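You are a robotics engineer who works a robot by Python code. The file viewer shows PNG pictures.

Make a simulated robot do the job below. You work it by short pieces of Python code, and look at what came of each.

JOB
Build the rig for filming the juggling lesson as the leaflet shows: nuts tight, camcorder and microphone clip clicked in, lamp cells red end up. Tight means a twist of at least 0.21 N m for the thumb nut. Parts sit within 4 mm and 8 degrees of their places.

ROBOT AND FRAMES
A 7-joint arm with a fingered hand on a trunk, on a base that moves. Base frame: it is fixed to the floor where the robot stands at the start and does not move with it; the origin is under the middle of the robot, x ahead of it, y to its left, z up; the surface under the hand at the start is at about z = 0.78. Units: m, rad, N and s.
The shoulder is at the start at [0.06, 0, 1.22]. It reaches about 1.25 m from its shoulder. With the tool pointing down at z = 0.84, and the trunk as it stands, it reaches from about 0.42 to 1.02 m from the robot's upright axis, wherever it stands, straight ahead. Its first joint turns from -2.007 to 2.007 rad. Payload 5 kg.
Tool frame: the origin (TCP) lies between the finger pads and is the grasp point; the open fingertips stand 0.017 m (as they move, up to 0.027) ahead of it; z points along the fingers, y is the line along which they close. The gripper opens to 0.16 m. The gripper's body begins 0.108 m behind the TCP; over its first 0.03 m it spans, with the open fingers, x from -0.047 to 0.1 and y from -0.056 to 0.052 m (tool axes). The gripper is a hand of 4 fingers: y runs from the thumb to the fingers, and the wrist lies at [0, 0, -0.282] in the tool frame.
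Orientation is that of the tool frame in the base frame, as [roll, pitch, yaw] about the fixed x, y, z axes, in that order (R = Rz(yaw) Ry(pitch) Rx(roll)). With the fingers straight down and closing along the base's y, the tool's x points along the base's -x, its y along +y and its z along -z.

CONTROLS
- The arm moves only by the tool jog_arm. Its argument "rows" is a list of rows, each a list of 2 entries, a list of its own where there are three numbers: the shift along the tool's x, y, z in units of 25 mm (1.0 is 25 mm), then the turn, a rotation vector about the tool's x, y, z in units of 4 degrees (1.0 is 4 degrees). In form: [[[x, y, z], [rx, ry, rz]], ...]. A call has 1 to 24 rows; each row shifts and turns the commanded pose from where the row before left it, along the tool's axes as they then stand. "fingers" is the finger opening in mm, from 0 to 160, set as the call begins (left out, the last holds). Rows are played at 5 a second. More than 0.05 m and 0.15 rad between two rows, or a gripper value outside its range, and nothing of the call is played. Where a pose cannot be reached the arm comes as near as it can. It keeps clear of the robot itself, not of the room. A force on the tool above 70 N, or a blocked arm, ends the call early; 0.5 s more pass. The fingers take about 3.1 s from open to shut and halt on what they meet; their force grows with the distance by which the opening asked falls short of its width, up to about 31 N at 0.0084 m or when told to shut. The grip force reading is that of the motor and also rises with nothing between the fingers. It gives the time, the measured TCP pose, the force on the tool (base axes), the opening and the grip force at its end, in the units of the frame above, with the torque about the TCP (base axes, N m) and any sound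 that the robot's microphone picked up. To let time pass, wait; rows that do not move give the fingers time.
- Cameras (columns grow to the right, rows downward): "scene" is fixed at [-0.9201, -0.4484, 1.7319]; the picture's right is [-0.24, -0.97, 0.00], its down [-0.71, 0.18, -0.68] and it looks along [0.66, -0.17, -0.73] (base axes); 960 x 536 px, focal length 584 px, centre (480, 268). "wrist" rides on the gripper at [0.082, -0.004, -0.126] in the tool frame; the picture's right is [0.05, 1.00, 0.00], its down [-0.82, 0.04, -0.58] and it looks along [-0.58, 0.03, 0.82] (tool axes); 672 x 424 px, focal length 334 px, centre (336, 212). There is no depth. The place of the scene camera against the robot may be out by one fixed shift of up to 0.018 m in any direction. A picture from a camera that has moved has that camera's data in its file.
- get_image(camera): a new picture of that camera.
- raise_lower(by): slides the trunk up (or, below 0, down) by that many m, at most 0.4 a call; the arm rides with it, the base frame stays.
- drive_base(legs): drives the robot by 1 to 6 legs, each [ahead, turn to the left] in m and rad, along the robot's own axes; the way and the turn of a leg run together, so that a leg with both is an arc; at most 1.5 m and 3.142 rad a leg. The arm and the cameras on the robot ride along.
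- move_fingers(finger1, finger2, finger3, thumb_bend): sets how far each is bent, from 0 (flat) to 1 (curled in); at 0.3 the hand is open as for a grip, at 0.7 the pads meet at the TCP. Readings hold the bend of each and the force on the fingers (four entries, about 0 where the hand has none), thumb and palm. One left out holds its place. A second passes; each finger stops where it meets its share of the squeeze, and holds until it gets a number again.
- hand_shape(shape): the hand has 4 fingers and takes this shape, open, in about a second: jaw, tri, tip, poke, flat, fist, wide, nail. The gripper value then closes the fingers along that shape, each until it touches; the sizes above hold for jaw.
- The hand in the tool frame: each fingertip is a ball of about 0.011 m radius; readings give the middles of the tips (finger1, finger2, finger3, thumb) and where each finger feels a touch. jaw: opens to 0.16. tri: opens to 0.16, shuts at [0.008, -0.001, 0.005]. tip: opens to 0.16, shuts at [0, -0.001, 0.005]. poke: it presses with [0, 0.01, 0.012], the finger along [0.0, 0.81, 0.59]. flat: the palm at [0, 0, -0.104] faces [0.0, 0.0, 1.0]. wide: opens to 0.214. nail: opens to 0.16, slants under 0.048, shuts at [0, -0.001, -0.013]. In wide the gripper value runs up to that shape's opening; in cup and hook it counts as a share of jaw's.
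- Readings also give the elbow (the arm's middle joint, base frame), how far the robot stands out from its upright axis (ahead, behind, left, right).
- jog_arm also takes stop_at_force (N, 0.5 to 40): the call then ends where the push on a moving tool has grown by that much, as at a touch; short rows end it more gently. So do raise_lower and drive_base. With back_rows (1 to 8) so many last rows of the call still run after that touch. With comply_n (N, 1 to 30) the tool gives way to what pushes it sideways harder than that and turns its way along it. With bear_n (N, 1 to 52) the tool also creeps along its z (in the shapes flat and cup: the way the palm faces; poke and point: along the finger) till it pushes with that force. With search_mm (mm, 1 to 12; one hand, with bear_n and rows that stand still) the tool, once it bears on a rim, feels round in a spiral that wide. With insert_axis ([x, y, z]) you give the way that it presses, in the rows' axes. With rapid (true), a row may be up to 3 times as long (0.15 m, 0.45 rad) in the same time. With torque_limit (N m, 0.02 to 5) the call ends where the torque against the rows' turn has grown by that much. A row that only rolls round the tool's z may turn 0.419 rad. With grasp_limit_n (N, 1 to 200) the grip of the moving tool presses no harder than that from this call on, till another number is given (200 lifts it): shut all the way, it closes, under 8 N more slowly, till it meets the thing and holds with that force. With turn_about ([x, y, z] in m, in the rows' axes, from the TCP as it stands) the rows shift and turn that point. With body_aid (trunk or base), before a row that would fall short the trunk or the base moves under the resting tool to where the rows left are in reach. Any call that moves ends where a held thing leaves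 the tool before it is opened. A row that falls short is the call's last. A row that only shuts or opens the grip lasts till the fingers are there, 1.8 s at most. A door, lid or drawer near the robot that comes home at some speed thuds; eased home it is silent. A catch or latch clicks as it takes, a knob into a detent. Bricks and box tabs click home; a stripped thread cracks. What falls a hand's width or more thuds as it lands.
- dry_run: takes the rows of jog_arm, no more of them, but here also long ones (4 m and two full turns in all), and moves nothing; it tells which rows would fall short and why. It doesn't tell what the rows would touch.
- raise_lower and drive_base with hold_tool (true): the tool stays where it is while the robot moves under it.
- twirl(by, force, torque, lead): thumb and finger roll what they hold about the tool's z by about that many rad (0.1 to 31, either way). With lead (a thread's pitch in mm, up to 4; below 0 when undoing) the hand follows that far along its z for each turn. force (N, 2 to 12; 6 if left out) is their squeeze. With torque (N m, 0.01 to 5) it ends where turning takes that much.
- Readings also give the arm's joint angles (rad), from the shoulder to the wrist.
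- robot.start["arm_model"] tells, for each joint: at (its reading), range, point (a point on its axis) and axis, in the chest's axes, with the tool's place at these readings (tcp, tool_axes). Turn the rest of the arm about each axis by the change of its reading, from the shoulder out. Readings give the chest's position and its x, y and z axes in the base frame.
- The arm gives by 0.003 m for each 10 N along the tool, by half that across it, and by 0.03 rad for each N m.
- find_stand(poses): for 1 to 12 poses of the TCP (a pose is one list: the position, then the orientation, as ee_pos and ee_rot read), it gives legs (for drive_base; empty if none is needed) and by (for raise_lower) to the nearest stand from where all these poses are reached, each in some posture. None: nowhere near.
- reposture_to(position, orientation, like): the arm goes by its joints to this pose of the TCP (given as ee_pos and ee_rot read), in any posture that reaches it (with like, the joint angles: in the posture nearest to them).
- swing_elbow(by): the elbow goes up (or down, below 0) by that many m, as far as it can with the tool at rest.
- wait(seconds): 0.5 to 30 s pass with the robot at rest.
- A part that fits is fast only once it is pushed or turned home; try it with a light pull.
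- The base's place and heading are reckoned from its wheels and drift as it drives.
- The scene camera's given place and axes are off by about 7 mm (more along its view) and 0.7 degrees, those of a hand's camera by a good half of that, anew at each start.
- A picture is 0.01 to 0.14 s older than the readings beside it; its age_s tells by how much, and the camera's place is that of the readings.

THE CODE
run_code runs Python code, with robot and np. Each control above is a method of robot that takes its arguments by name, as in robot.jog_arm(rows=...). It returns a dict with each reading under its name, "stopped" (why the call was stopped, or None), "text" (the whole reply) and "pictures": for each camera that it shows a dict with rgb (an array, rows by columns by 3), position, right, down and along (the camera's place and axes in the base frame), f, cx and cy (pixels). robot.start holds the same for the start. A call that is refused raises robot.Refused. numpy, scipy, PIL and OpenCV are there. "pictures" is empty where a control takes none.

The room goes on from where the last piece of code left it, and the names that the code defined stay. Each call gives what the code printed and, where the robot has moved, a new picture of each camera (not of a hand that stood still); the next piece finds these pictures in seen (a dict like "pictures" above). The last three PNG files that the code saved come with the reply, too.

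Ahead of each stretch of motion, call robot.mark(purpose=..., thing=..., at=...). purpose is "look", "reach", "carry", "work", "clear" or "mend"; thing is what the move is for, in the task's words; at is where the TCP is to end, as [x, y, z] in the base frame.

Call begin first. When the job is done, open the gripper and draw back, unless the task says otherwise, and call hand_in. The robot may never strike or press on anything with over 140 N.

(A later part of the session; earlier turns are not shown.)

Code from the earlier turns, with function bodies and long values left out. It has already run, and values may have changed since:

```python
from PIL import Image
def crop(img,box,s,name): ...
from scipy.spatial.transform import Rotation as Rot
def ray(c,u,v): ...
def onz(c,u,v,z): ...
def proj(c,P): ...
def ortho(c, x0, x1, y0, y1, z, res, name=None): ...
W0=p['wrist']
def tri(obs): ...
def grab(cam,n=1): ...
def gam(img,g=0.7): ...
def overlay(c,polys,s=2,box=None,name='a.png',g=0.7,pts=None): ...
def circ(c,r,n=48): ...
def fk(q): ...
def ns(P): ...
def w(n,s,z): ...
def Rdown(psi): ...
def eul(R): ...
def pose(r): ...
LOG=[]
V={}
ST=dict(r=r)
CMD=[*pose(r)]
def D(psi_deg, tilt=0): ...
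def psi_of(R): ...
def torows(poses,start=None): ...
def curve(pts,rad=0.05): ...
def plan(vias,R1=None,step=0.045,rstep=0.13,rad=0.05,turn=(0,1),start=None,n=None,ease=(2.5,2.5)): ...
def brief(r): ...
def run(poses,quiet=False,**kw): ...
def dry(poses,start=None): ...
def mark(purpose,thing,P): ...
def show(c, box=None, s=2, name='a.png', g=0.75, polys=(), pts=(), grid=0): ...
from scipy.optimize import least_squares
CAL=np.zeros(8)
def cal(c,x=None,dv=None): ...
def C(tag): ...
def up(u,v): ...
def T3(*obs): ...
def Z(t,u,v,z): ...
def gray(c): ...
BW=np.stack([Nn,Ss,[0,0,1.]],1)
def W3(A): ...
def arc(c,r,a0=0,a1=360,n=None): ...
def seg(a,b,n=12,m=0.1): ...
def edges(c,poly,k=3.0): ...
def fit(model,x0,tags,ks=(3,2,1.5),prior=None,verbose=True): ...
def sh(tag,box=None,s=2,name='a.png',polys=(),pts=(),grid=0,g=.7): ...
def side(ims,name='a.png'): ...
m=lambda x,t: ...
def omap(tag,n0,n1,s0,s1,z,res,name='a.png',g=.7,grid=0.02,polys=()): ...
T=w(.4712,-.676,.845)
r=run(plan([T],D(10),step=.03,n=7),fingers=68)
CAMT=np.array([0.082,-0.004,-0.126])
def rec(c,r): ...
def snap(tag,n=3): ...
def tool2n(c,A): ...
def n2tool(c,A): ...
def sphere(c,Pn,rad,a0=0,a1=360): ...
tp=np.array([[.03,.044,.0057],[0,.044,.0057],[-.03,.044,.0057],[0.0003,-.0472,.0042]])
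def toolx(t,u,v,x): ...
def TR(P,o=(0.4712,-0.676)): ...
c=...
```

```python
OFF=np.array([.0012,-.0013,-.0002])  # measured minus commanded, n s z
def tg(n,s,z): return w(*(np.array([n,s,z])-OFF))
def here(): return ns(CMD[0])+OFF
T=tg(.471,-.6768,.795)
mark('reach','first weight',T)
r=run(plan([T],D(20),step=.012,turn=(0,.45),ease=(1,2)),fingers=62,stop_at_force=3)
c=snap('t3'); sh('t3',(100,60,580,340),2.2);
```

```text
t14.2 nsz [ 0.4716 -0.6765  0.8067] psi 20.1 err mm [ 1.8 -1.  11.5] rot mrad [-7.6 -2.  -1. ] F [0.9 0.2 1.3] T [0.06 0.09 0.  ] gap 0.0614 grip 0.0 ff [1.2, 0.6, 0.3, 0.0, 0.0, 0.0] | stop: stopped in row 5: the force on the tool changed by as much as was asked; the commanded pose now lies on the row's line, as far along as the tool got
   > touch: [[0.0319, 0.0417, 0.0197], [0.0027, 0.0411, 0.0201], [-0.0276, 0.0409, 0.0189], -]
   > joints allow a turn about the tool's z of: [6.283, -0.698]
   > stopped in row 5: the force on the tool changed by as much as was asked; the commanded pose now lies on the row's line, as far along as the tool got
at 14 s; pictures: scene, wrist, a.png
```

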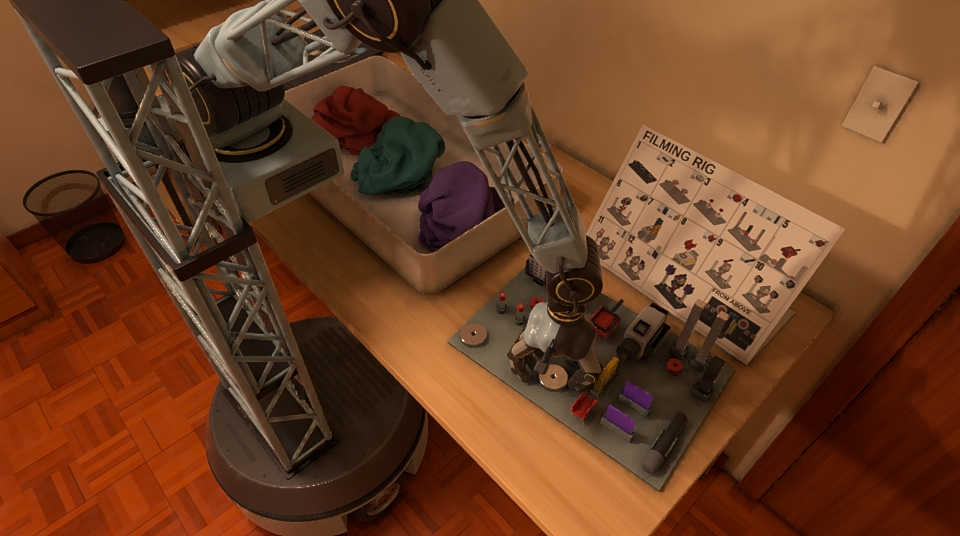

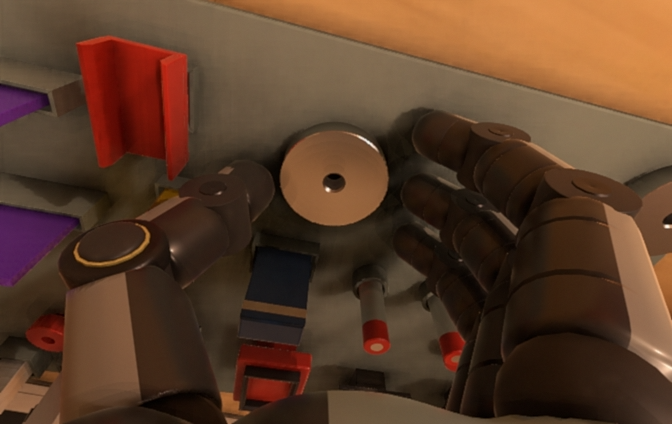

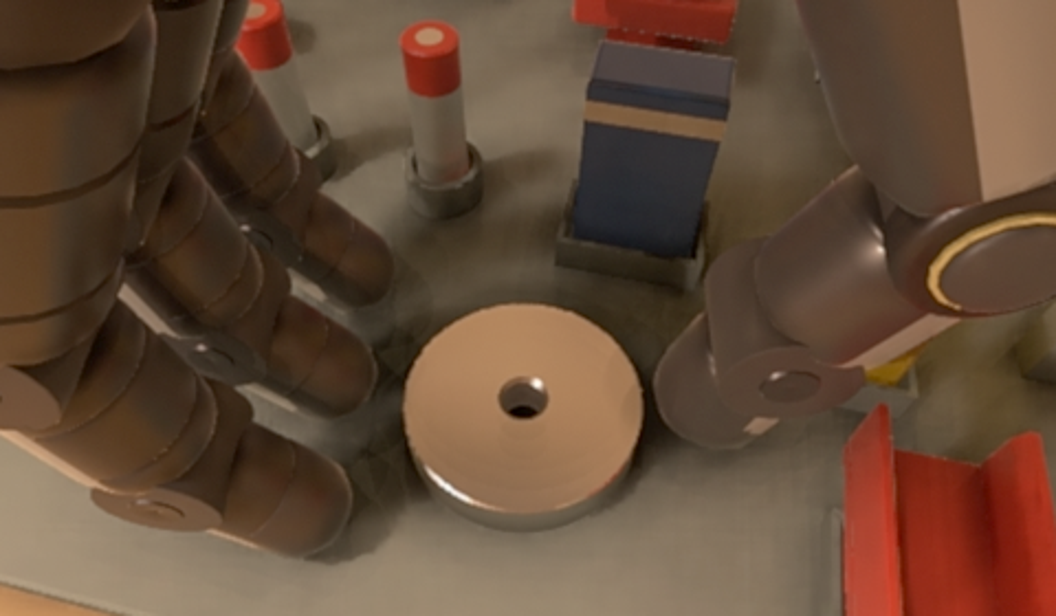

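```python
def brief(r):
    P,R=pose(r)
    tl=Rot.from_matrix(CMD[1].T@R).as_rotvec()
    print('t%.1f nsz'%r['time_s'],ns(P),'psi %.1f'%psi_of(R),'err',np.round((ns(P)-ns(CMD[0]))*1e3,1),'rot',np.round(tl*1e3,0),'F',np.round(ns(np.array(r['contact_force'])),1),'T',np.round(ns(np.array(r['wrist_torque'])),2),'gap',r['finger_gap'],'grip',r['grip_force'],'ff',r['finger forces'])
    known=('time_s','ee_pos','ee_rot','contact_force','wrist_torque','finger_gap','grip_force','shape','bend','finger forces','fingertips','joint angles','elbow','trunk travel','robot x','stands out','chest','joints allow')
    for l in r['text'].split('\n'):
        if not l.startswith(known): print('   >',l)
def onpath(path,r):
    P,R=pose(r); P=P-W3(OFF); best=None
    for (a,Ra),(b,Rb) in zip(path[:-1],path[1:]):
        rv=Rot.from_matrix(Ra.T@Rb).as_rotvec()
        for f in np.linspace(0,1,41):
            Q=a+(b-a)*f; Rq=Ra@Rot.from_rotvec(rv*f).as_matrix()
            e=np.linalg.norm(Q-P)+0.05*Rot.from_matrix(Rq.T@R).magnitude()
            if best is None or e<best[0]: best=(e,Q,Rq)
    return [best[1],best[2]]
def run(poses,quiet=False,**kw):
    for i in range(0,len(poses),24):
        ch=poses[i:i+24]; st=tuple(CMD)
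        r=robot.jog_arm(rows=torows(ch),**kw); ST['r']=r
        CMD[:]=ch[-1]
        if r['stopped']: CMD[:]=onpath([st]+ch,r)
        LOG.append((tuple(CMD),{k:v for k,v in r.items() if k!='pictures'}))
        if not quiet or r['stopped']: brief(r)
        if r['stopped']: break
    return r
def still(n=1): return [tuple(CMD)]*n
CMD[:]=[tg(.471,-.6768,.8065),D(20)]
mark('reach','first weight',CMD[0])
r=run([(CMD[0]+[0,0,.0006],CMD[1])]+[(CMD[0]+[0,0,.0006],CMD[1])]*5,fingers=0,grasp_limit_n=16)
print(r['fingertips'],r['bend'])
c=snap('t4'); sh('t4',(100,100,580,340),2.2);
```

```text
t17.1 nsz [ 0.4716 -0.6768  0.8066] psi 20.1 err [ 1.8 -1.3 -0.7] rot [-7. -4. -1.] F [ 0.   0.  -0.1] T [-0.   -0.01 -0.02] gap 0.0355 grip 16.0 ff [4.9, 4.9, 0.1, 0.0, 9.8, 0.0]
   > mean force: [0.17, -0.05, 0.87]
   > touch: [[0.0242, 0.0149, 0.0066], [0.0026, 0.0257, 0.0072], -, [0.0022, -0.0252, 0.007]]
[[0.0298, 0.0214, 0.006], [-0.0002, 0.0327, 0.0057], [-0.03, 0.0041, 0.004], [-0.0004, -0.0354, 0.0032]] [0.65, 0.59, 0.73, 0.58]
at 17 s; pictures: scene, wrist, a.png
```

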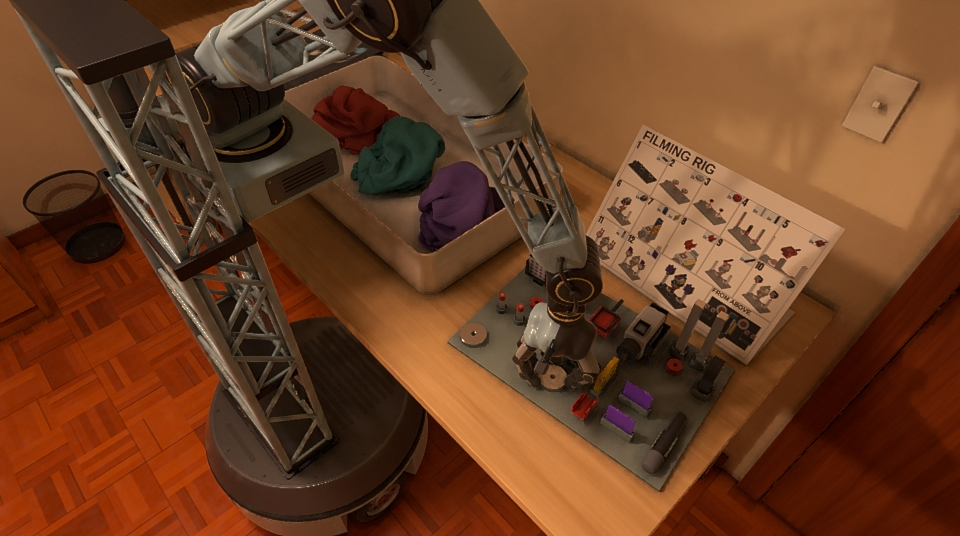

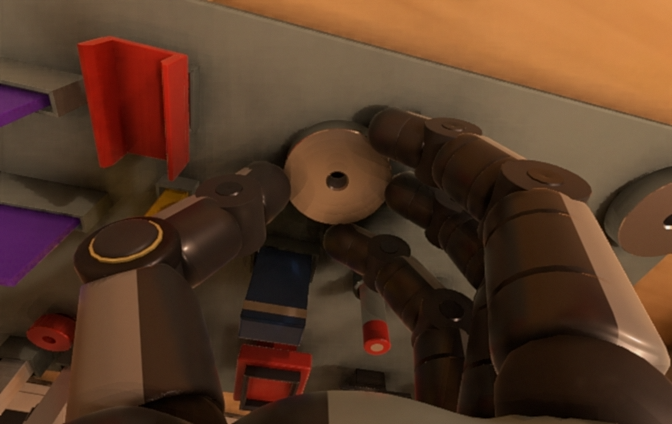

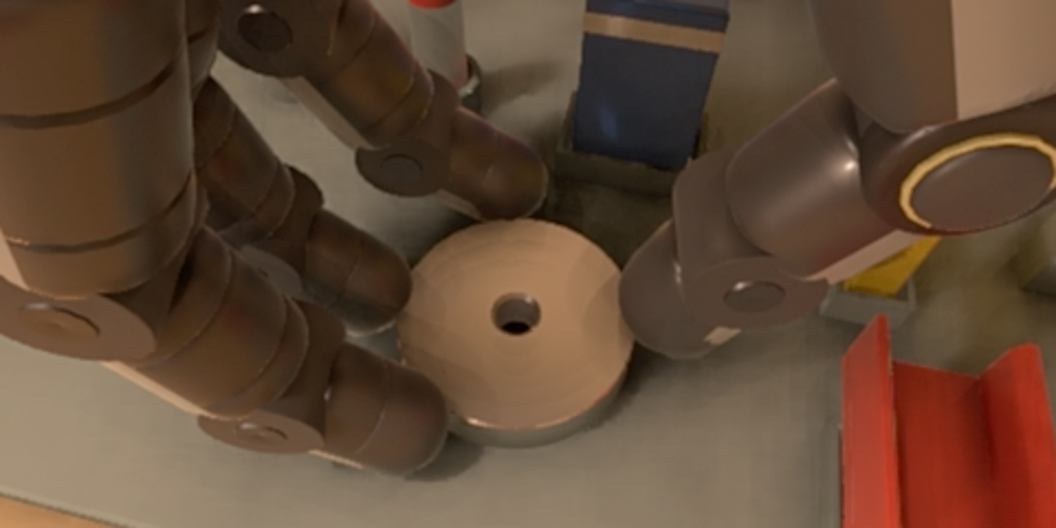

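```python
def Mof(c):
    M=np.stack([c['right'],c['down'],c['along']],1); U,_,Vt=np.linalg.svd(M); return U@Vt
rec(V['t0'],dict(ee_pos=[-0.3018,-0.8755,1.0474],ee_rot=[-3.141,-0.001,2.119],fingertips=robot.start['fingertips']))
V['s']=rec(dict(W0),robot.start)
ms=[];
for t,c in V.items():
    ms.append((c['R'].T@(c['position']-c['P']),c['R'].T@Mof(c))); print(t,ms[-1][0],Rot.from_matrix(ms[0][1].T@ms[-1][1]).as_rotvec()*1e3)
CAMT=np.mean([m[0] for m in ms],0); MN=Rot.from_matrix([m[1] for m in ms]).mean().as_matrix(); print(CAMT,MN.T)
def fuse(c):
    Rc=Mof(c)@MN.T; Pc=c['position']-Rc@CAMT
    c['Rt']=Rot.from_matrix([Rc,c['R']]).mean().as_matrix(); c['Pt']=(Pc+c['P'])/2; return c
for c in V.values(): fuse(c)
def cal(c,x=None,dv=None):
    x=CAL if x is None else x
    dv=c.get('dv',np.zeros(6)) if dv is None else dv
    R=c['Rt']@Rot.from_rotvec(dv[:3]).as_matrix(); P=c['Pt']+dv[3:]
    M=R@MN@Rot.from_rotvec(x[:3]).as_matrix()
    if '_f' not in c: c['_f']=(255*(c['rgb']/255.)**.7).astype(np.float32)
    return dict(rgb=c['rgb'],_f=c['_f'],P=P,R=R,position=P+R@(CAMT+x[3:6]),right=M[:,0],down=M[:,1],along=M[:,2],f=c['f']*(1+x[6]),cx=c['cx']-.5,cy=c['cy']-.5)
def snap(tag,n=3):
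    cs=[robot.get_image(camera='wrist')['pictures']['wrist'] for i in range(n)]
    c=dict(cs[-1]); c['rgb']=np.clip(np.mean([x['rgb'].astype(float) for x in cs],0)+.5,0,255).astype(np.uint8); c['tag']=tag; c['cmd']=tuple(CMD); c['r']=ST['r']
    V[tag]=fuse(rec(c,ST['r'])); return c
# circle observations: name -> (x0, {view: arcs}), tool-frame flag
OBJ={}
def addcirc(name,x0,views,tool=False,prior=(1,1,1,1)): OBJ[name]=dict(x=np.array(x0,float),x0=np.array(x0,float),views=views,tool=tool,pw=1/np.array(prior,float))
PTS={}
def ba(ks=(3,2,1.5),fprior=.002,verbose=True):
    global CAL
    tags=sorted({t for o in OBJ.values() for t in o['views']}|{a[0] for o in PTS.values() for a in o['obs']}); names=list(OBJ); pn=list(PTS)
    def polys(o,x,c,t):
        Ps=[arc(x[:3],x[3],*a) for a in o['views'][t]]
        return [tool2n(c,P) for P in Ps] if o['tool'] else Ps
    for k in ks:
        E={(n,t):[edges(C(t),P,k) for P in polys(OBJ[n],OBJ[n]['x'],C(t),t)] for n in names for t in OBJ[n]['views']}
        z0=np.concatenate([CAL[:7]]+[V[t].get('dv',np.zeros(6)) for t in tags]+[OBJ[n]['x'] for n in names]+[PTS[n]['x'] for n in pn])
        def unpack(z):
            i=7+6*len(tags); j=i+4*len(names); return z[:7],dict(zip(tags,z[7:i].reshape(-1,6))),dict(zip(names,z[i:j].reshape(-1,4))),dict(zip(pn,z[j:].reshape(-1,3)))
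        def res(z):
            x,dv,ob,pt=unpack(z); cams={t:cal(V[t],x,dv[t]) for t in tags}; out=[x[:3]/.007,x[3:6]/.004,[x[6]/fprior]]
            for t in tags: out+=[dv[t][:3]/.0008,dv[t][3:]/.0004]
            for n in names:
                o=OBJ[n]; out.append((ob[n]-o['x0'])*o['pw'])
                for t in o['views']:
                    for P,e in zip(polys(o,ob[n],cams[t],t),E[n,t]):
                        q=((proj(cams[t],W3(P))-e[0])*e[1]).sum(1)*e[2]/.6; out.append(q/(1+q*q)**.25)
            for n in pn:
                for t,u,v in PTS[n]['obs']:
                    q=(proj(cams[t],W3(pt[n]))-np.array(up(u,v)))/PTS[n].get('sd',.4); out.append(q/(1+q*q/4)**.25)
            return np.concatenate(out)
        s=least_squares(res,z0,x_scale='jac',max_nfev=12); x,dv,ob,pt=unpack(s.x); CAL[:7]=x
        for t in tags: V[t]['dv']=dv[t]
        for n in names: OBJ[n]['x']=ob[n]
        for n in pn: PTS[n]['x']=pt[n]
    sd=np.sqrt(np.diag(np.linalg.inv(s.jac.T@s.jac)))
    print('CAL',CAL[:7]*1e3,'sd',sd[:7]*1e3,'rms',np.sqrt(np.mean(s.fun**2)))
    if verbose:
        for t in tags: print(t,np.round(V[t]['dv']*1e3,1))
        for n in names: print(n,OBJ[n]['x'])
        for n in pn: print(n,PTS[n]['x'])
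def addpt(name,*obs,sd=.4): PTS[name]=dict(obs=list(obs),x=T3(*obs)[0],sd=sd)
F=[(0,360)]
x=fit(lambda x,t:[arc(x[:3],x[3])],[.4712,-.676,.792,.026],['t1','t2','t3'],ks=(5,3,2))
addcirc('d2',x,dict(t1=F,t2=F,t3=F))
xt=fit(lambda x,t:[tool2n(C(t),arc(x[:3],.0262))],[.003,-.001,.012],['t4'],ks=(8,5,3,2))
side([sh('t4',(270,185,400,315),4,None,[tool2n(C('t4'),arc(xt,.0262))]),sh('t3',(270,185,400,315),4,None,[arc(x[:3],x[3])])])
```

```text
t0 [ 0.0812 -0.0055 -0.1261] [0. 0. 0.]
t1 [ 0.0832 -0.0048 -0.1259] [ 2.8697  1.4359 -1.7452]
t2 [ 0.0816 -0.0034 -0.1254] [ 4.1129 -0.2666 -3.9058]
t3 [ 0.0814 -0.0027 -0.125 ] [ 1.5642 -3.9256 -1.4836]
t4 [ 0.0812 -0.0026 -0.1251] [ 2.661  -4.5337 -2.1447]
s [ 0.0829 -0.0041 -0.1245] [ 2.4846 -1.7608 -0.1072]
[ 0.0819 -0.0039 -0.1253] [[ 0.0518  0.9987  0.0009]
 [-0.8158  0.0428 -0.5768]
 [-0.576   0.0291  0.8169]]
fit [ 0.4715 -0.6765  0.7918  0.0264] sd [0.0002 0.0001 0.0005 0.0001] rms 0.46
fit [0.0016 0.0009 0.0144] sd [0.0002 0.0001 0.0003] rms 0.59
at 17 s; pictures: a.png
```

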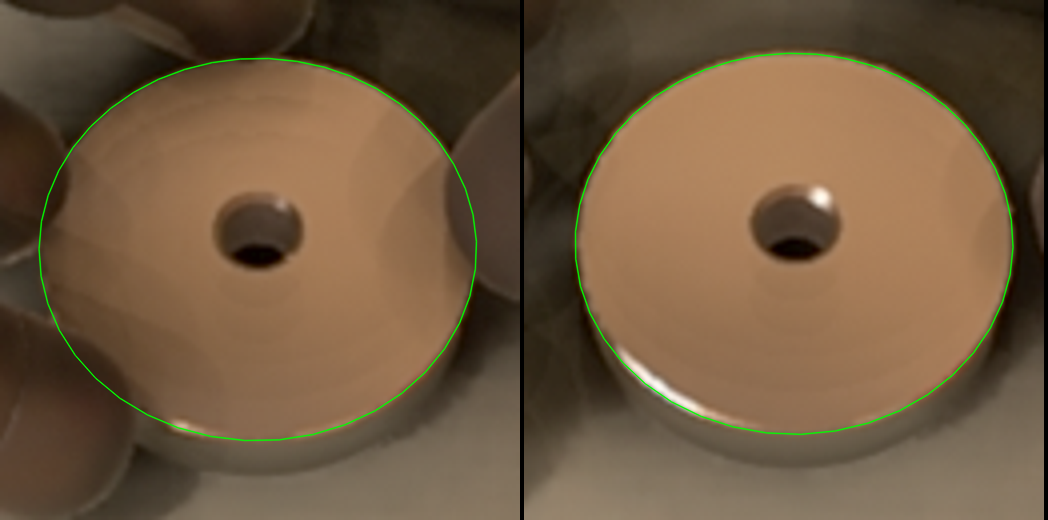

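```python
addcirc('d2t',[.003,.0002,.0078,.0262],dict(t4=[(-60,20),(125,150),(200,240)]),tool=True,prior=(.0004,.0004,.0008,.0002))
# start the mount near the touch result so that edges lock on
CAL[3:6]=[.0014,-.0007,-.0066]
def centroid(t,u,v,rad,sign=1,ch=None):
    img=V[t]['rgb'].astype(float)[::-1,::-1]; g=sign*(img[...,1] if ch is None else img@np.array(ch))
    for it in range(4):
        Y,X=np.mgrid[int(v)-12:int(v)+13,int(u)-12:int(u)+13]; G=g[Y,X]; m=np.hypot(X-u,Y-v)<=rad
        lo,hi=np.percentile(G[m],15),np.percentile(G[m],90); wt=np.clip((G-lo)/(hi-lo)*2-.5,0,1)*m
        u,v=(X*wt).sum()/wt.sum(),(Y*wt).sum()/wt.sum()
    return t,u,v
addpt('cell4',centroid('t1',283.8,211,5.5),centroid('t2',276.5,140,8),centroid('t3',294.7,76.5,9.5),sd=.25)
addpt('cell3',centroid('t1',235.5,210.3,5.5),centroid('t3',219,64,9),sd=.3)
addpt('nut1',centroid('t0',176.3,394.2,6,-1,(1,0,0)),centroid('t1',215.5,189,6,-1,(1,0,0)),sd=.3)
addpt('nut2',centroid('t0',448.6,331.3,6,-1,(1,0,0)),centroid('t1',466,166,5.5,-1,(1,0,0)),sd=.3)
addpt('leaf',('t0',191.3,233.8),('t1',231.8,93.6),sd=.5)
addpt('batL',('t1',327,209.3),('t2',344.3,137.3),('t3',372.5,78.5),sd=.6)
addpt('batR',('t1',359.5,210),('t2',395,139.5),('t3',433.5,86.5),sd=.6)
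addpt('clipNR',('t1',441,344),('t2',542,358),('t3',594.5,381),sd=.8)
addcirc('d1',[.4235,-.505,.7985,.0263],dict(t1=[(-240,-50)],t2=[(-170,0)]))
OBJ['d2']['x'][2]+=.0066
ba()
for n,o in PTS.items(): print(n,T3(*o['obs'])[1])
m=lambda x,t:[arc([*OBJ['d2']['x'][:2],x[0]],OBJ['d2']['x'][3],150,240)]
xb=fit(m,[.787],['t3','t2'])
sh('t3',(270,185,400,315),4,'a.png',m(xb,0)+[arc(OBJ['d2']['x'][:3],OBJ['d2']['x'][3]),arc(OBJ['d2']['x'][:3],.0045)]);
```

```text
CAL [ 3.1569 -1.3935 -7.9539  0.3634 -0.2656 -5.6682 -0.5038] sd [2.47   3.5752 2.8018 0.7823 0.7025 1.3512 1.9581] rms 0.3921572691935441
t0 [ 0.2 -0.   0.1 -0.1 -0.1 -0.1]
t1 [-0.1  0.   0.1 -0.2  0.   0.1]
t2 [ 0.   0.  -0.   0.3 -0.1 -0. ]
t3 [-0.  -0.  -0.2  0.   0.2  0. ]
t4 [-0. -0.  0.  0.  0.  0.]
d2 [ 0.47   -0.6777  0.7988  0.0261]
d2t [0.0029 0.0002 0.008  0.0261]
d1 [ 0.4206 -0.5092  0.7994  0.026 ]
cell4 [ 0.5305 -0.6278  0.838 ]
cell3 [ 0.5237 -0.5835  0.8368]
nut1 [ 0.5676 -0.5343  0.8031]
nut2 [ 0.6588 -0.8085  0.8022]
leaf [ 0.7599 -0.4729  0.7828]
batL [ 0.5369 -0.6676  0.8423]
batR [ 0.5414 -0.6965  0.8429]
clipNR [ 0.4432 -0.7763  0.822 ]
cell4 [array([-0.,  0.]), array([ 0. , -0.1]), array([0. , 0.1])]
cell3 [array([-0.2,  0.2]), array([ 0.5, -0.2])]
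nut1 [array([-0.,  0.]), array([0., 0.])]
nut2 [array([0., 0.]), array([-0.,  0.])]
leaf [array([-0.6, -0. ]), array([0.5, 0.1])]
batL [array([-0.3, -0.1]), array([0.4, 0.2]), array([ 0. , -0.1])]
batR [array([ 0. , -0.1]), array([0.3, 0.2]), array([-0.4, -0.1])]
clipNR [array([-0. , -0.1]), array([-0. , -0.1]), array([0.1, 0.4])]
fit [0.7883] sd [0.0002] rms 0.40
at 17 s; pictures: a.png
```

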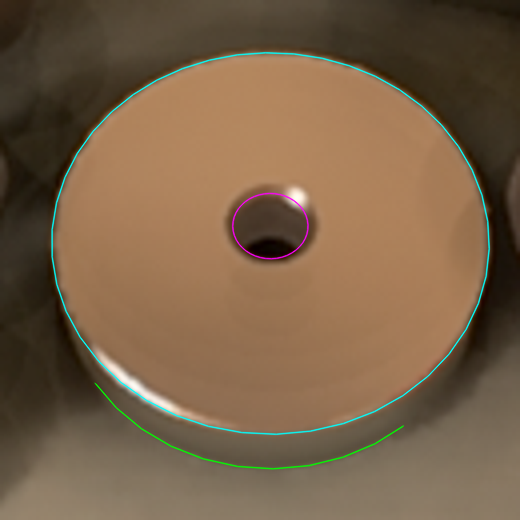

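```python
def transit(end,R1,zc=1.02,to='plate',drop=None,turn=(.12,.92),nmid=.70,ease=(6,5),lift=None):
    a=ns(CMD[0]); e=ns(end)
    mid=[w(nmid,-.36,zc+.01),w(nmid,.19,zc+.01)]
    if to!='plate': mid=mid[::-1]
    vias=[w(a[0],a[1],max(zc,a[2]+(lift or 0)))]+mid
    rads=[min(.12,max(.01,vias[0][2]-a[2]-(lift or .06))),.25,.25]
    if drop: vias+=[w(e[0],e[1],max(zc,e[2]))]; rads+=[drop]
    return plan(vias+[end],R1,step=.125,rstep=.3,rad=rads,turn=turn,n=24,ease=ease)
T=tg(.345,.64,.99)
pl=transit(T,D(-5)); print(len(pl)); 
dr=robot.dry_run(rows=torows(pl)); print(dr['text'])
if 'every row is in reach' in dr['text']:
    mark('carry','first weight',T)
    r=run(pl,rapid=True); print(r['joint angles'],r['chest position'])
    c=snap('p0'); sh('p0',s=1.8)
```

```text
24
every row is in reach
fingertips at the last pose, as now bent (base frame): [[0.735, 0.039, 0.984], [0.758, 0.016, 0.984], [0.744, -0.023, 0.986], [0.696, -0.011, 0.987]]
t18.2 nsz [ 0.4744 -0.6812  0.8337] psi 20.0 err [ 4.6 -5.7 -0.3] rot [-8. -3.  0.] F [ 1.3 -0.7  0.8] T [ 0.08  0.05 -0.03] gap 0.0134 grip 0.0 ff [0.1, 0.0, 0.1, 0.0, 0.0, 0.0]
   > stopped in row 4: the held thing left the tool; the commanded pose is now the measured one
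[1.487, 0.869, 0.309, 1.878, -0.522, 0.478, -2.684] [0.0002, -0.2113, 1.2206]
at 19 s; pictures: scene, wrist, a.png
```

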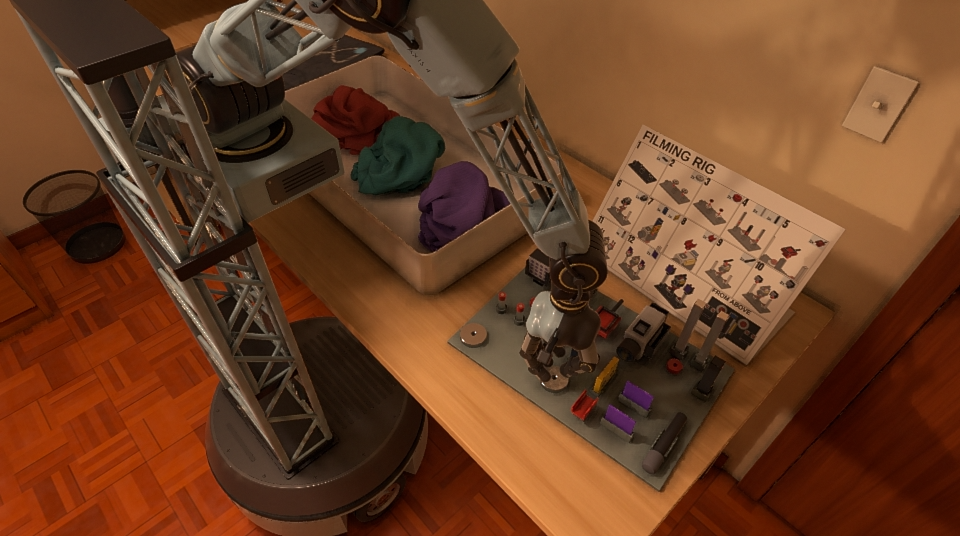

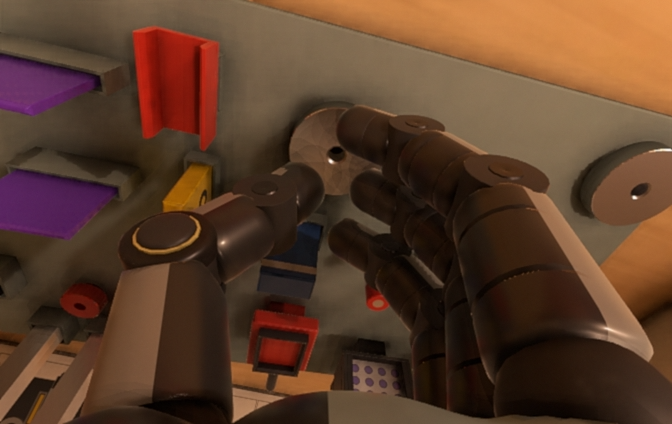

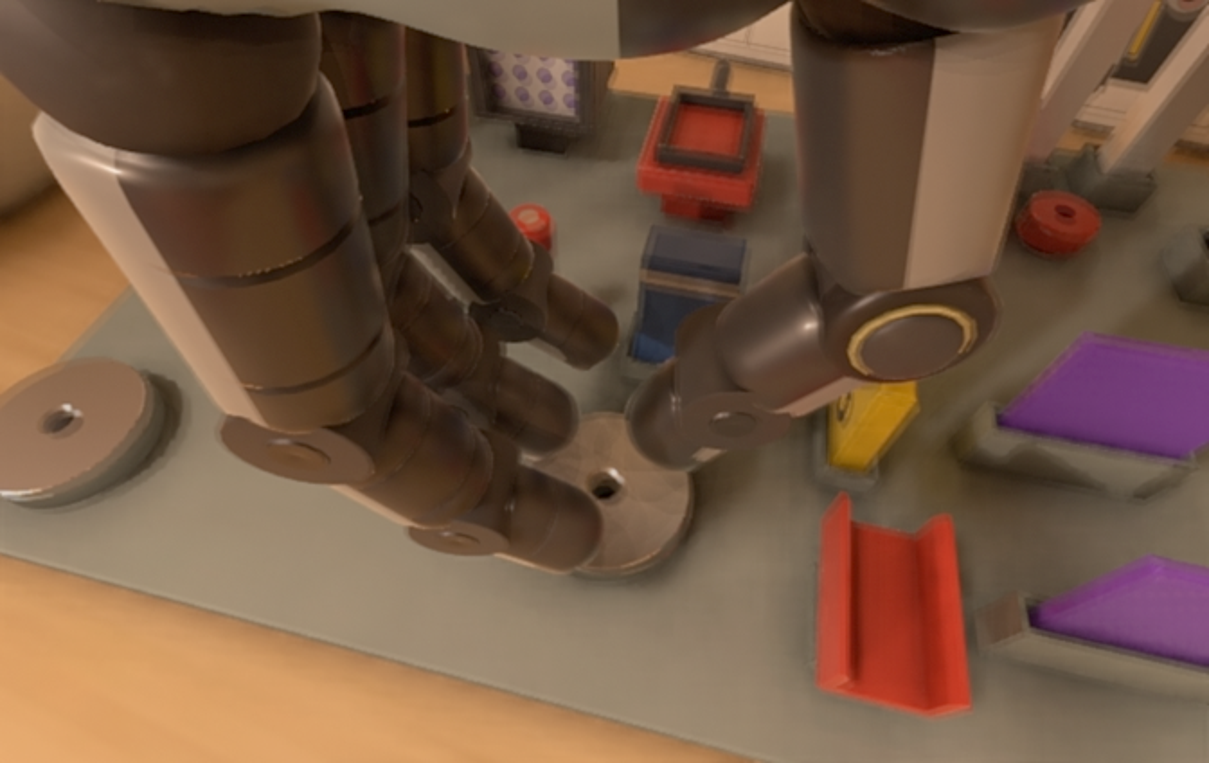

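```python
for cm,rr in LOG[-3:]: print(rr['fingertips'],rr['bend'],rr['chest position'],rr['robot x, y, heading'],rr['ee_pos'])
cs=[robot.get_image(camera='wrist') for i in range(2)]
print([x['pictures']['wrist']['position'] for x in cs],V['p0']['position'])
S2=grab('scene',2)
a=np.array(Image.fromarray(gam(S2['rgb'])).crop((505,310,625,410)).resize((720,600),Image.BICUBIC))
c=snap('p0',2)
side([a,sh('p0',(250,170,430,330),3.75,None)])
```

```text
[[0.0301, 0.041, 0.0061], [0.0002, 0.0412, 0.0065], [-0.0303, 0.0407, 0.0059], [0.0002, -0.0428, 0.0039]] [0.55, 0.55, 0.55, 0.55] [0.0042, -0.2071, 1.2196] [0.0049, -0.2057, -1.027] [-0.3682, -0.7379, 0.8067]
[[0.0298, 0.0214, 0.006], [-0.0002, 0.0327, 0.0057], [-0.03, 0.0041, 0.004], [-0.0004, -0.0354, 0.0032]] [0.65, 0.59, 0.73, 0.58] [0.0041, -0.2071, 1.2196] [0.0049, -0.2057, -1.027] [-0.3685, -0.738, 0.8066]
[[0.0295, 0.0117, 0.0073], [-0.0002, 0.0211, 0.0071], [-0.0301, 0.0059, 0.0063], [0.0001, -0.0237, 0.0044]] [0.69, 0.64, 0.71, 0.64] [0.0002, -0.2113, 1.2206] [0.005, -0.2058, -1.027] [-0.371, -0.7426, 0.8337]
[array([-0.4345, -0.6892,  0.9595]), array([-0.4345, -0.6892,  0.9595])] [-0.4345 -0.6892  0.9595]
at 19 s; pictures: a.png
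```

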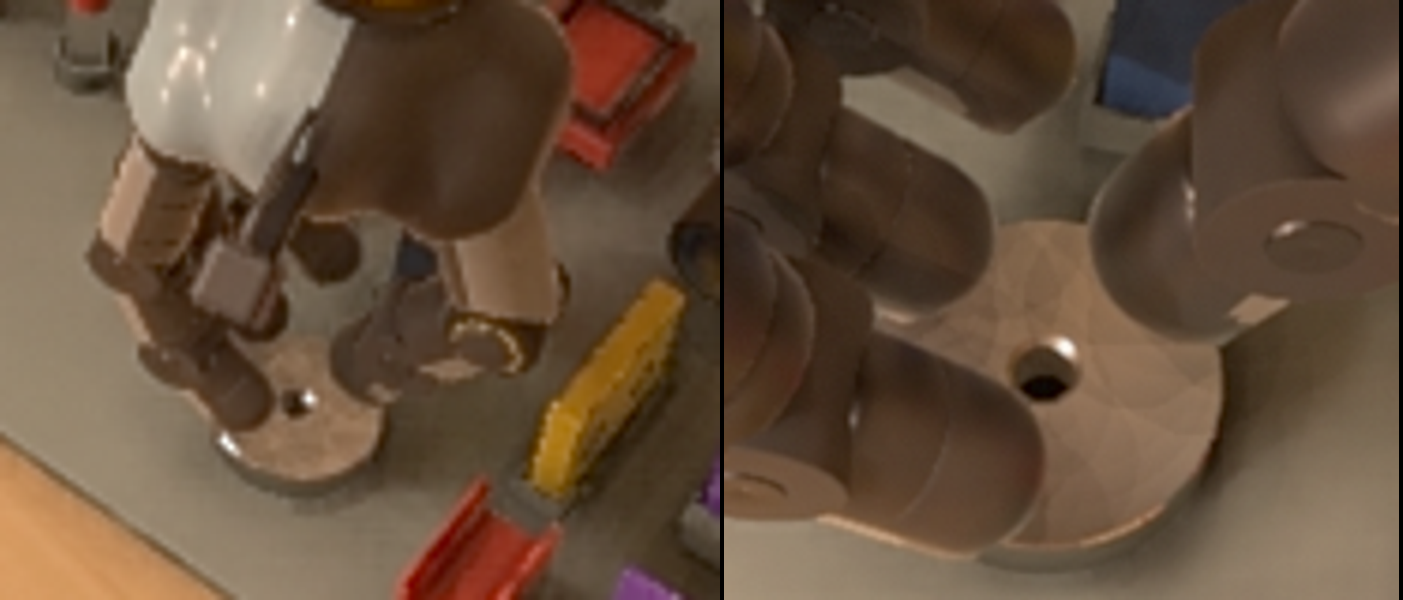

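```python
OBJ['d2t']['x0']=np.array([.0038,.0002,.0097,.0262]); OBJ['d2t']['pw']=1/np.array([.001,.0008,.001,.0003]); ba(verbose=False)
c=V['p0']; Rc=Mof(c)@MN.T; Pc=c['position']-Rc@CAMT; print(ns(Pc),Rot.from_matrix(D(20).T@Rc).as_rotvec()*1e3)
c['Rt'],c['Pt']=Rc,Pc
x=fit(lambda x,t:[arc([x[0],x[1],OBJ['d2']['x'][2]],.0261,205,300)],OBJ['d2']['x'][:2],['p0'],ks=(8,4,2)); print(OBJ['d2']['x'])
CMD[:]=[Pc-W3(OFF),pose(ST['r'])[1]]
T=tg(.4705,-.677,.875)
mark('mend','first weight',T)
r=run(plan([T],D(20),step=.025),fingers=100)
r=robot.hand_shape(shape='nail'); ST['r']=r; brief(r); print(r['fingertips'],r['bend'])
T=tg(.4705,-.677,.845)
r=run(plan([T],D(20),n=8),fingers=62); print(r['fingertips'],r['bend'])
c=snap('t5'); sh('t5',(0,60,672,340),2);
```

```text
CAL [ 3.3423 -1.5175 -8.0812  0.5565 -0.1531 -3.381  -0.4351] sd [2.4939 3.6122 2.8513 1.2166 0.9538 1.7139 1.9592] rms 0.3860499292405792
[ 0.4731 -0.6788  0.8346] [-6.9754 -5.0529  0.5272]
fit [ 0.4696 -0.6798] sd [0.0001 0.0001] rms 0.17
[ 0.4697 -0.6777  0.7965  0.0261]
t19.6 nsz [ 0.4691 -0.6751  0.8774] psi 20.1 err [-0.2  0.6  2.2] rot [ 8.  2. -1.] F [0.5 0.7 0.5] T [ 0.01  0.02 -0.01] gap 0.0533 grip 0.1 ff [0.0, 0.0, 0.0, 0.0, 0.0, 0.0]
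t20.7 nsz [ 0.469  -0.6751  0.8775] psi 20.1 err [-0.3  0.6  2.3] rot [ 7.  1. -1.] F [ 0.3 -0.4  0.1] T [-0.01 -0.02 -0.03] gap 0.1568 grip 0.1 ff [0.0, 0.0, 0.0, 0.0, 0.0, 0.1]
[[0.0302, 0.118, -0.0101], [-0.0002, 0.09, 0.0059], [-0.0296, 0.1206, -0.0121], [0.0, -0.0901, 0.0042]] [0.08, 0.3, 0.05, 0.32]
t22.8 nsz [ 0.4693 -0.6757  0.8451] psi 20.1 err [ 0.  -0.  -0.1] rot [ 8.  1. -1.] F [ 0.1  0.3 -0.2] T [ 0.02 -0.02  0.01] gap 0.0652 grip 0.0 ff [0.0, 0.0, 0.0, 0.1, 0.0, 0.0]
[[0.031, 0.125, -0.0148], [-0.0009, 0.0408, 0.0002], [-0.0305, 0.1237, -0.014], [0.0006, -0.0484, 0.0007]] [0.02, 0.56, 0.02, 0.5]
at 23 s; pictures: scene, wrist, a.png
```

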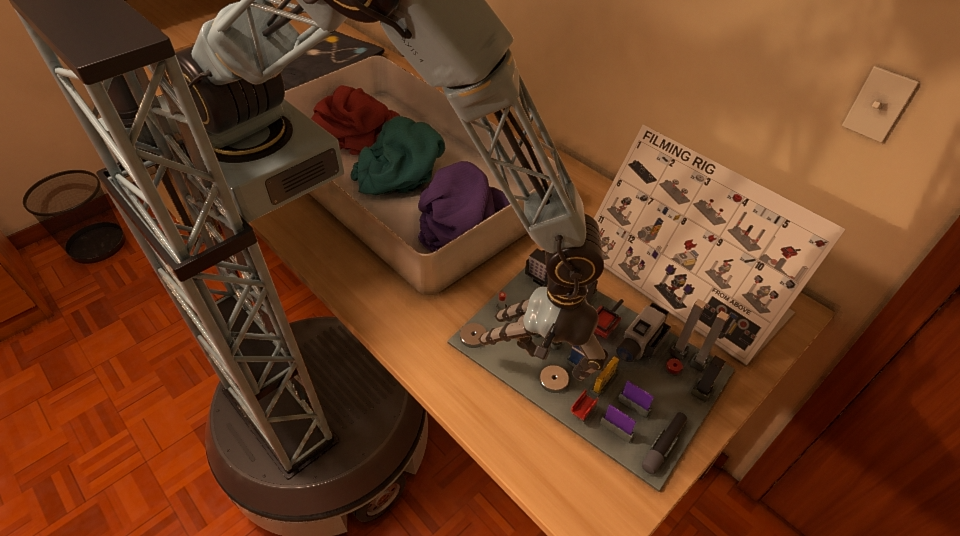

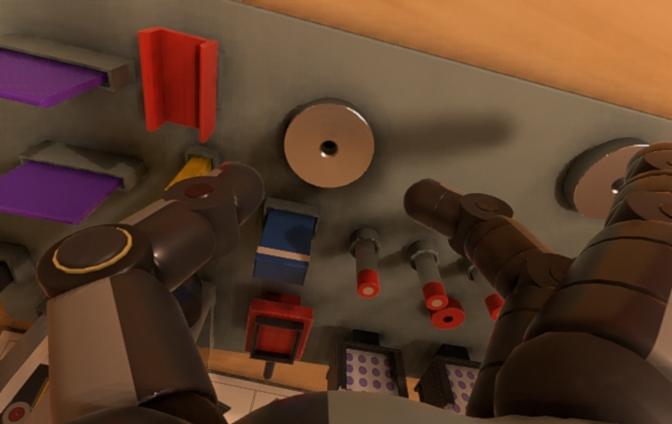

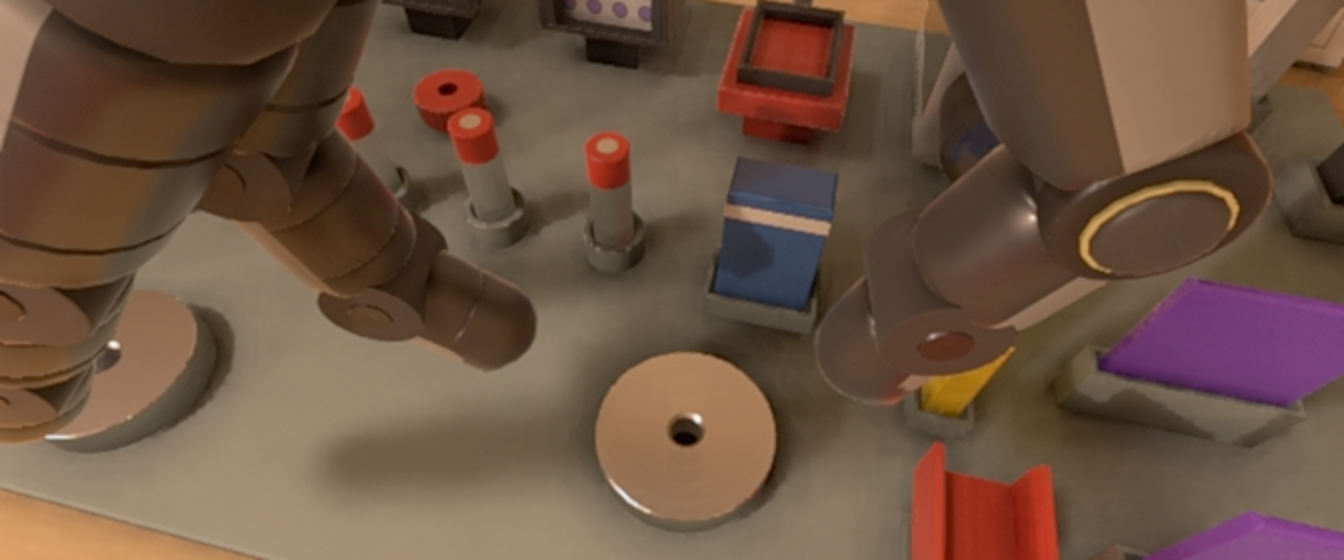

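```python
def goal(Pn,R,tag):
    # command that brings the measured pose of picture `tag` to Pn (nsz), R
    c=V[tag]; Pc,Rc=c['cmd']; k=C(tag)
    dR=k['R']@Rc.T   # measured = dR * commanded
    return W3(Pn)-(k['P']-Pc), dR.T@R
x=fit(lambda x,t:[arc([x[0],x[1],.7965],x[2])],[.4696,-.6798,.0261],['t5'],ks=(6,3,2))
print(n2tool(C('t5'),[x[0],x[1],.7965]),ns(V['t5']['Pt']),Rot.from_matrix(D(20).T@V['t5']['Rt']).as_rotvec()*1e3)
D2=np.array([x[0],x[1],.7965])
P,R=goal(D2+[0,0,.018]+(D(20)@[0,.003,0])@BW,D(20),'t5')
mark('mend','first weight',P)
r=run(plan([P],R,n=5),fingers=55); print(r['fingertips'],r['bend'])
c=snap('t6'); x=fit(lambda x,t:[arc([x[0],x[1],.7965],x[2])],x,['t6'],ks=(6,3,2)); print(n2tool(C('t6'),[x[0],x[1],.7965]))
sh('t6',(180,140,500,320),3);
```

```text
fit [ 0.4691 -0.6809  0.0259] sd [0.0001 0.0001 0.    ] rms 0.18
[ 0.0022 -0.0045  0.0487] [ 0.4695 -0.6755  0.8452] [ 7.8559  0.5587 -0.4287]
t24.3 nsz [ 0.4682 -0.6781  0.8153] psi 19.9 err [0.4 0.1 0.8] rot [12. -0.  1.] F [ 0.1 -0.7  0.4] T [ 0.02 -0.01 -0.02] gap 0.0544 grip 0.1 ff [0.0, 0.0, 0.0, 0.0, 0.1, 0.0]
[[0.0299, 0.124, -0.0156], [0.0006, 0.0372, -0.0068], [-0.0295, 0.1235, -0.0132], [0.0002, -0.0403, -0.0081]] [0.02, 0.59, 0.03, 0.43]
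fit [ 0.47   -0.6805  0.0261] sd [0.0001 0.0001 0.    ] rms 0.24
[-0.0003 -0.0023  0.0189]
at 24 s; pictures: scene, wrist, a.png
```

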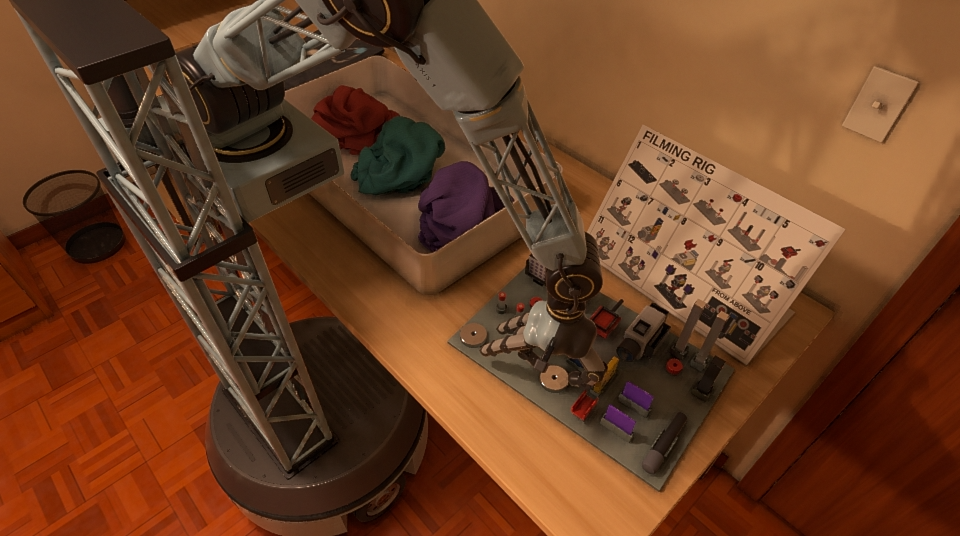

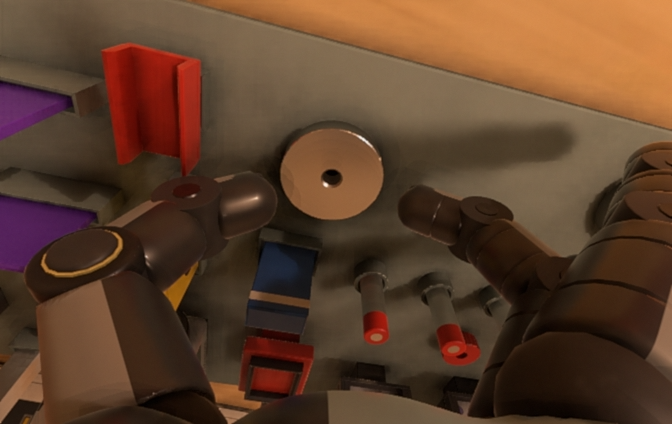

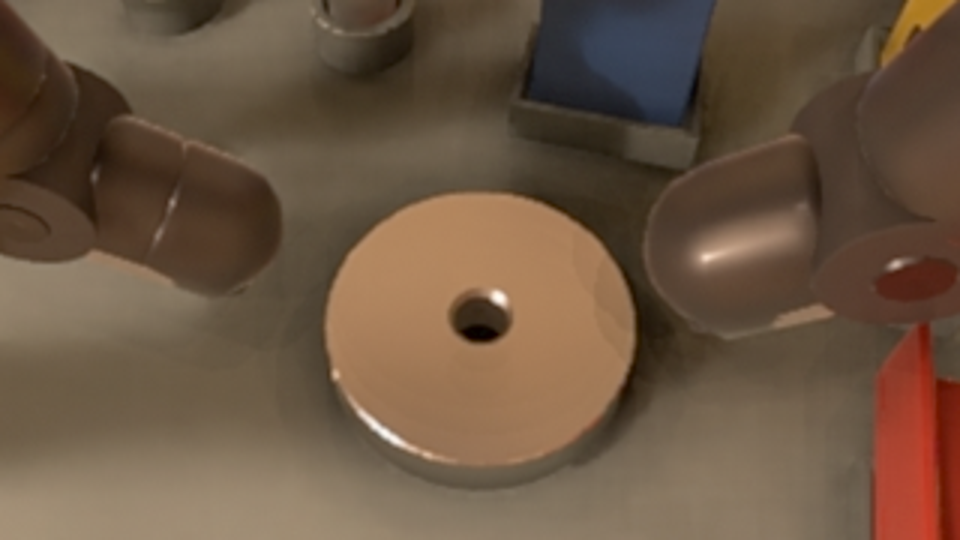

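```python
c=C('t6')
for xx in (.011,.014): print('thumb dist',toolx('t6',485,232.7,xx),'pip',toolx('t6',587,170,xx+.003),'f2 dist',toolx('t6',186,214,xx-.002))
Q={}
Q['clip']=T3(('t1',401.5,288.5),('t2',465,263.5),('t3',501,244.5),('t5',469,283),('t6',488,248.5))
Q['casL']=T3(('t1',406,256),('p0',491,213))
Q['casR']=T3(('t1',418,256.5),('p0',510,222))
for k,(P,e) in Q.items(): print(k,P,np.array(e).round(1).tolist(),n2tool(c,P))
print(Z('t1',406,256,.8345),Z('t1',418,256.5,.8345))
side([sh('t6',(440,130,660,330),2.7,None),sh('t1',(370,190,470,320),4.1,None,grid=20)])
```

```text
thumb dist [ 0.011  -0.0593 -0.0174] pip [ 0.014  -0.0725 -0.058 ] f2 dist [ 0.009   0.0604 -0.0166]
thumb dist [ 0.014  -0.0569 -0.0221] pip [ 0.017  -0.0695 -0.0611] f2 dist [ 0.012   0.0577 -0.0212]
clip [ 0.4817 -0.7433  0.8193] [[-0.5, -1.0], [0.3, -0.1], [-0.3, -0.3], [-0.3, 2.1], [0.9, 0.0]] [ 0.0101 -0.0655 -0.0036]
casL [ 0.5011 -0.7412  0.8429] [[-0.1, -0.0], [0.1, 0.1]] [-0.0088 -0.0702 -0.0272]
casR [ 0.5086 -0.7528  0.8322] [[-0.0, -0.0], [0.0, 0.0]] [-0.0119 -0.0836 -0.0165]
[ 0.5058 -0.7423  0.8345] [ 0.5073 -0.7524  0.8345]
at 24 s; pictures: a.png
```

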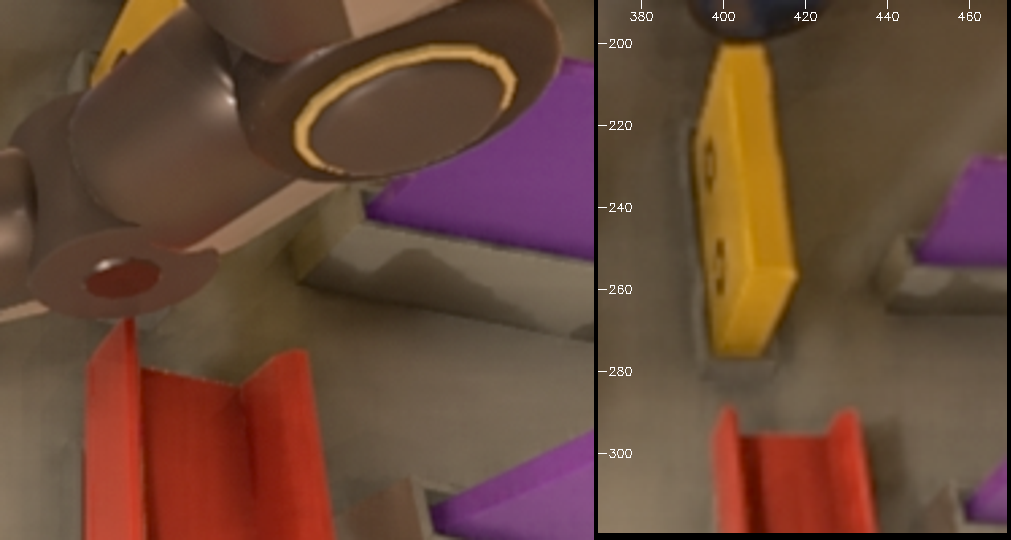

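```python
def tmove(x=0,y=0,z=0,R=None): return CMD[0]+(CMD[1] if R is None else R)@np.array([x,y,z])
def rz(R,deg): return Rot.from_euler('z',deg,degrees=True).as_matrix()@R
R=rz(CMD[1],3); P1=tmove(y=.0055,x=-.0003)
mark('mend','first weight',P1-[0,0,.018])
r=run([(P1,R)]*2+[(P1-[0,0,d],R) for d in (.005,.01,.014,.017,.02,.023)],fingers=66,stop_at_force=2.5); print(r['fingertips'])
c=snap('t7'); x=fit(lambda x,t:[arc([x[0],x[1],.7965],x[2])],x,['t7'],ks=(6,3,2)); print(n2tool(C('t7'),[x[0],x[1],.7965]))
sh('t7',(180,140,560,340),2.6);
```

```text
t26.1 nsz [ 0.4677 -0.6723  0.8026] psi 22.7 err [ 1.4  0.6 -0.2] rot [9. 2. 5.] F [ 0.8 -0.3  1.4] T [0. 0. 0.] gap 0.0655 grip 0.1 ff [0.0, 0.5, 0.0, 0.0, 0.8, 0.1]
   > touch: [-, [-0.0028, 0.0423, 0.014], -, [0.0006, -0.0394, 0.0065]]
   > stopped in row 7: the force on the tool changed by as much as was asked; the commanded pose now lies on the row's line, as far along as the tool got
[[0.0299, 0.124, -0.0156], [0.0001, 0.0434, 0.002], [-0.0306, 0.1243, -0.0146], [-0.0006, -0.0464, 0.0006]]
fit [ 0.4703 -0.6803  0.026 ] sd [0.0001 0.0001 0.    ] rms 0.40
[ 0.0007 -0.0076  0.0059]
at 26 s; pictures: scene, wrist, a.png
```

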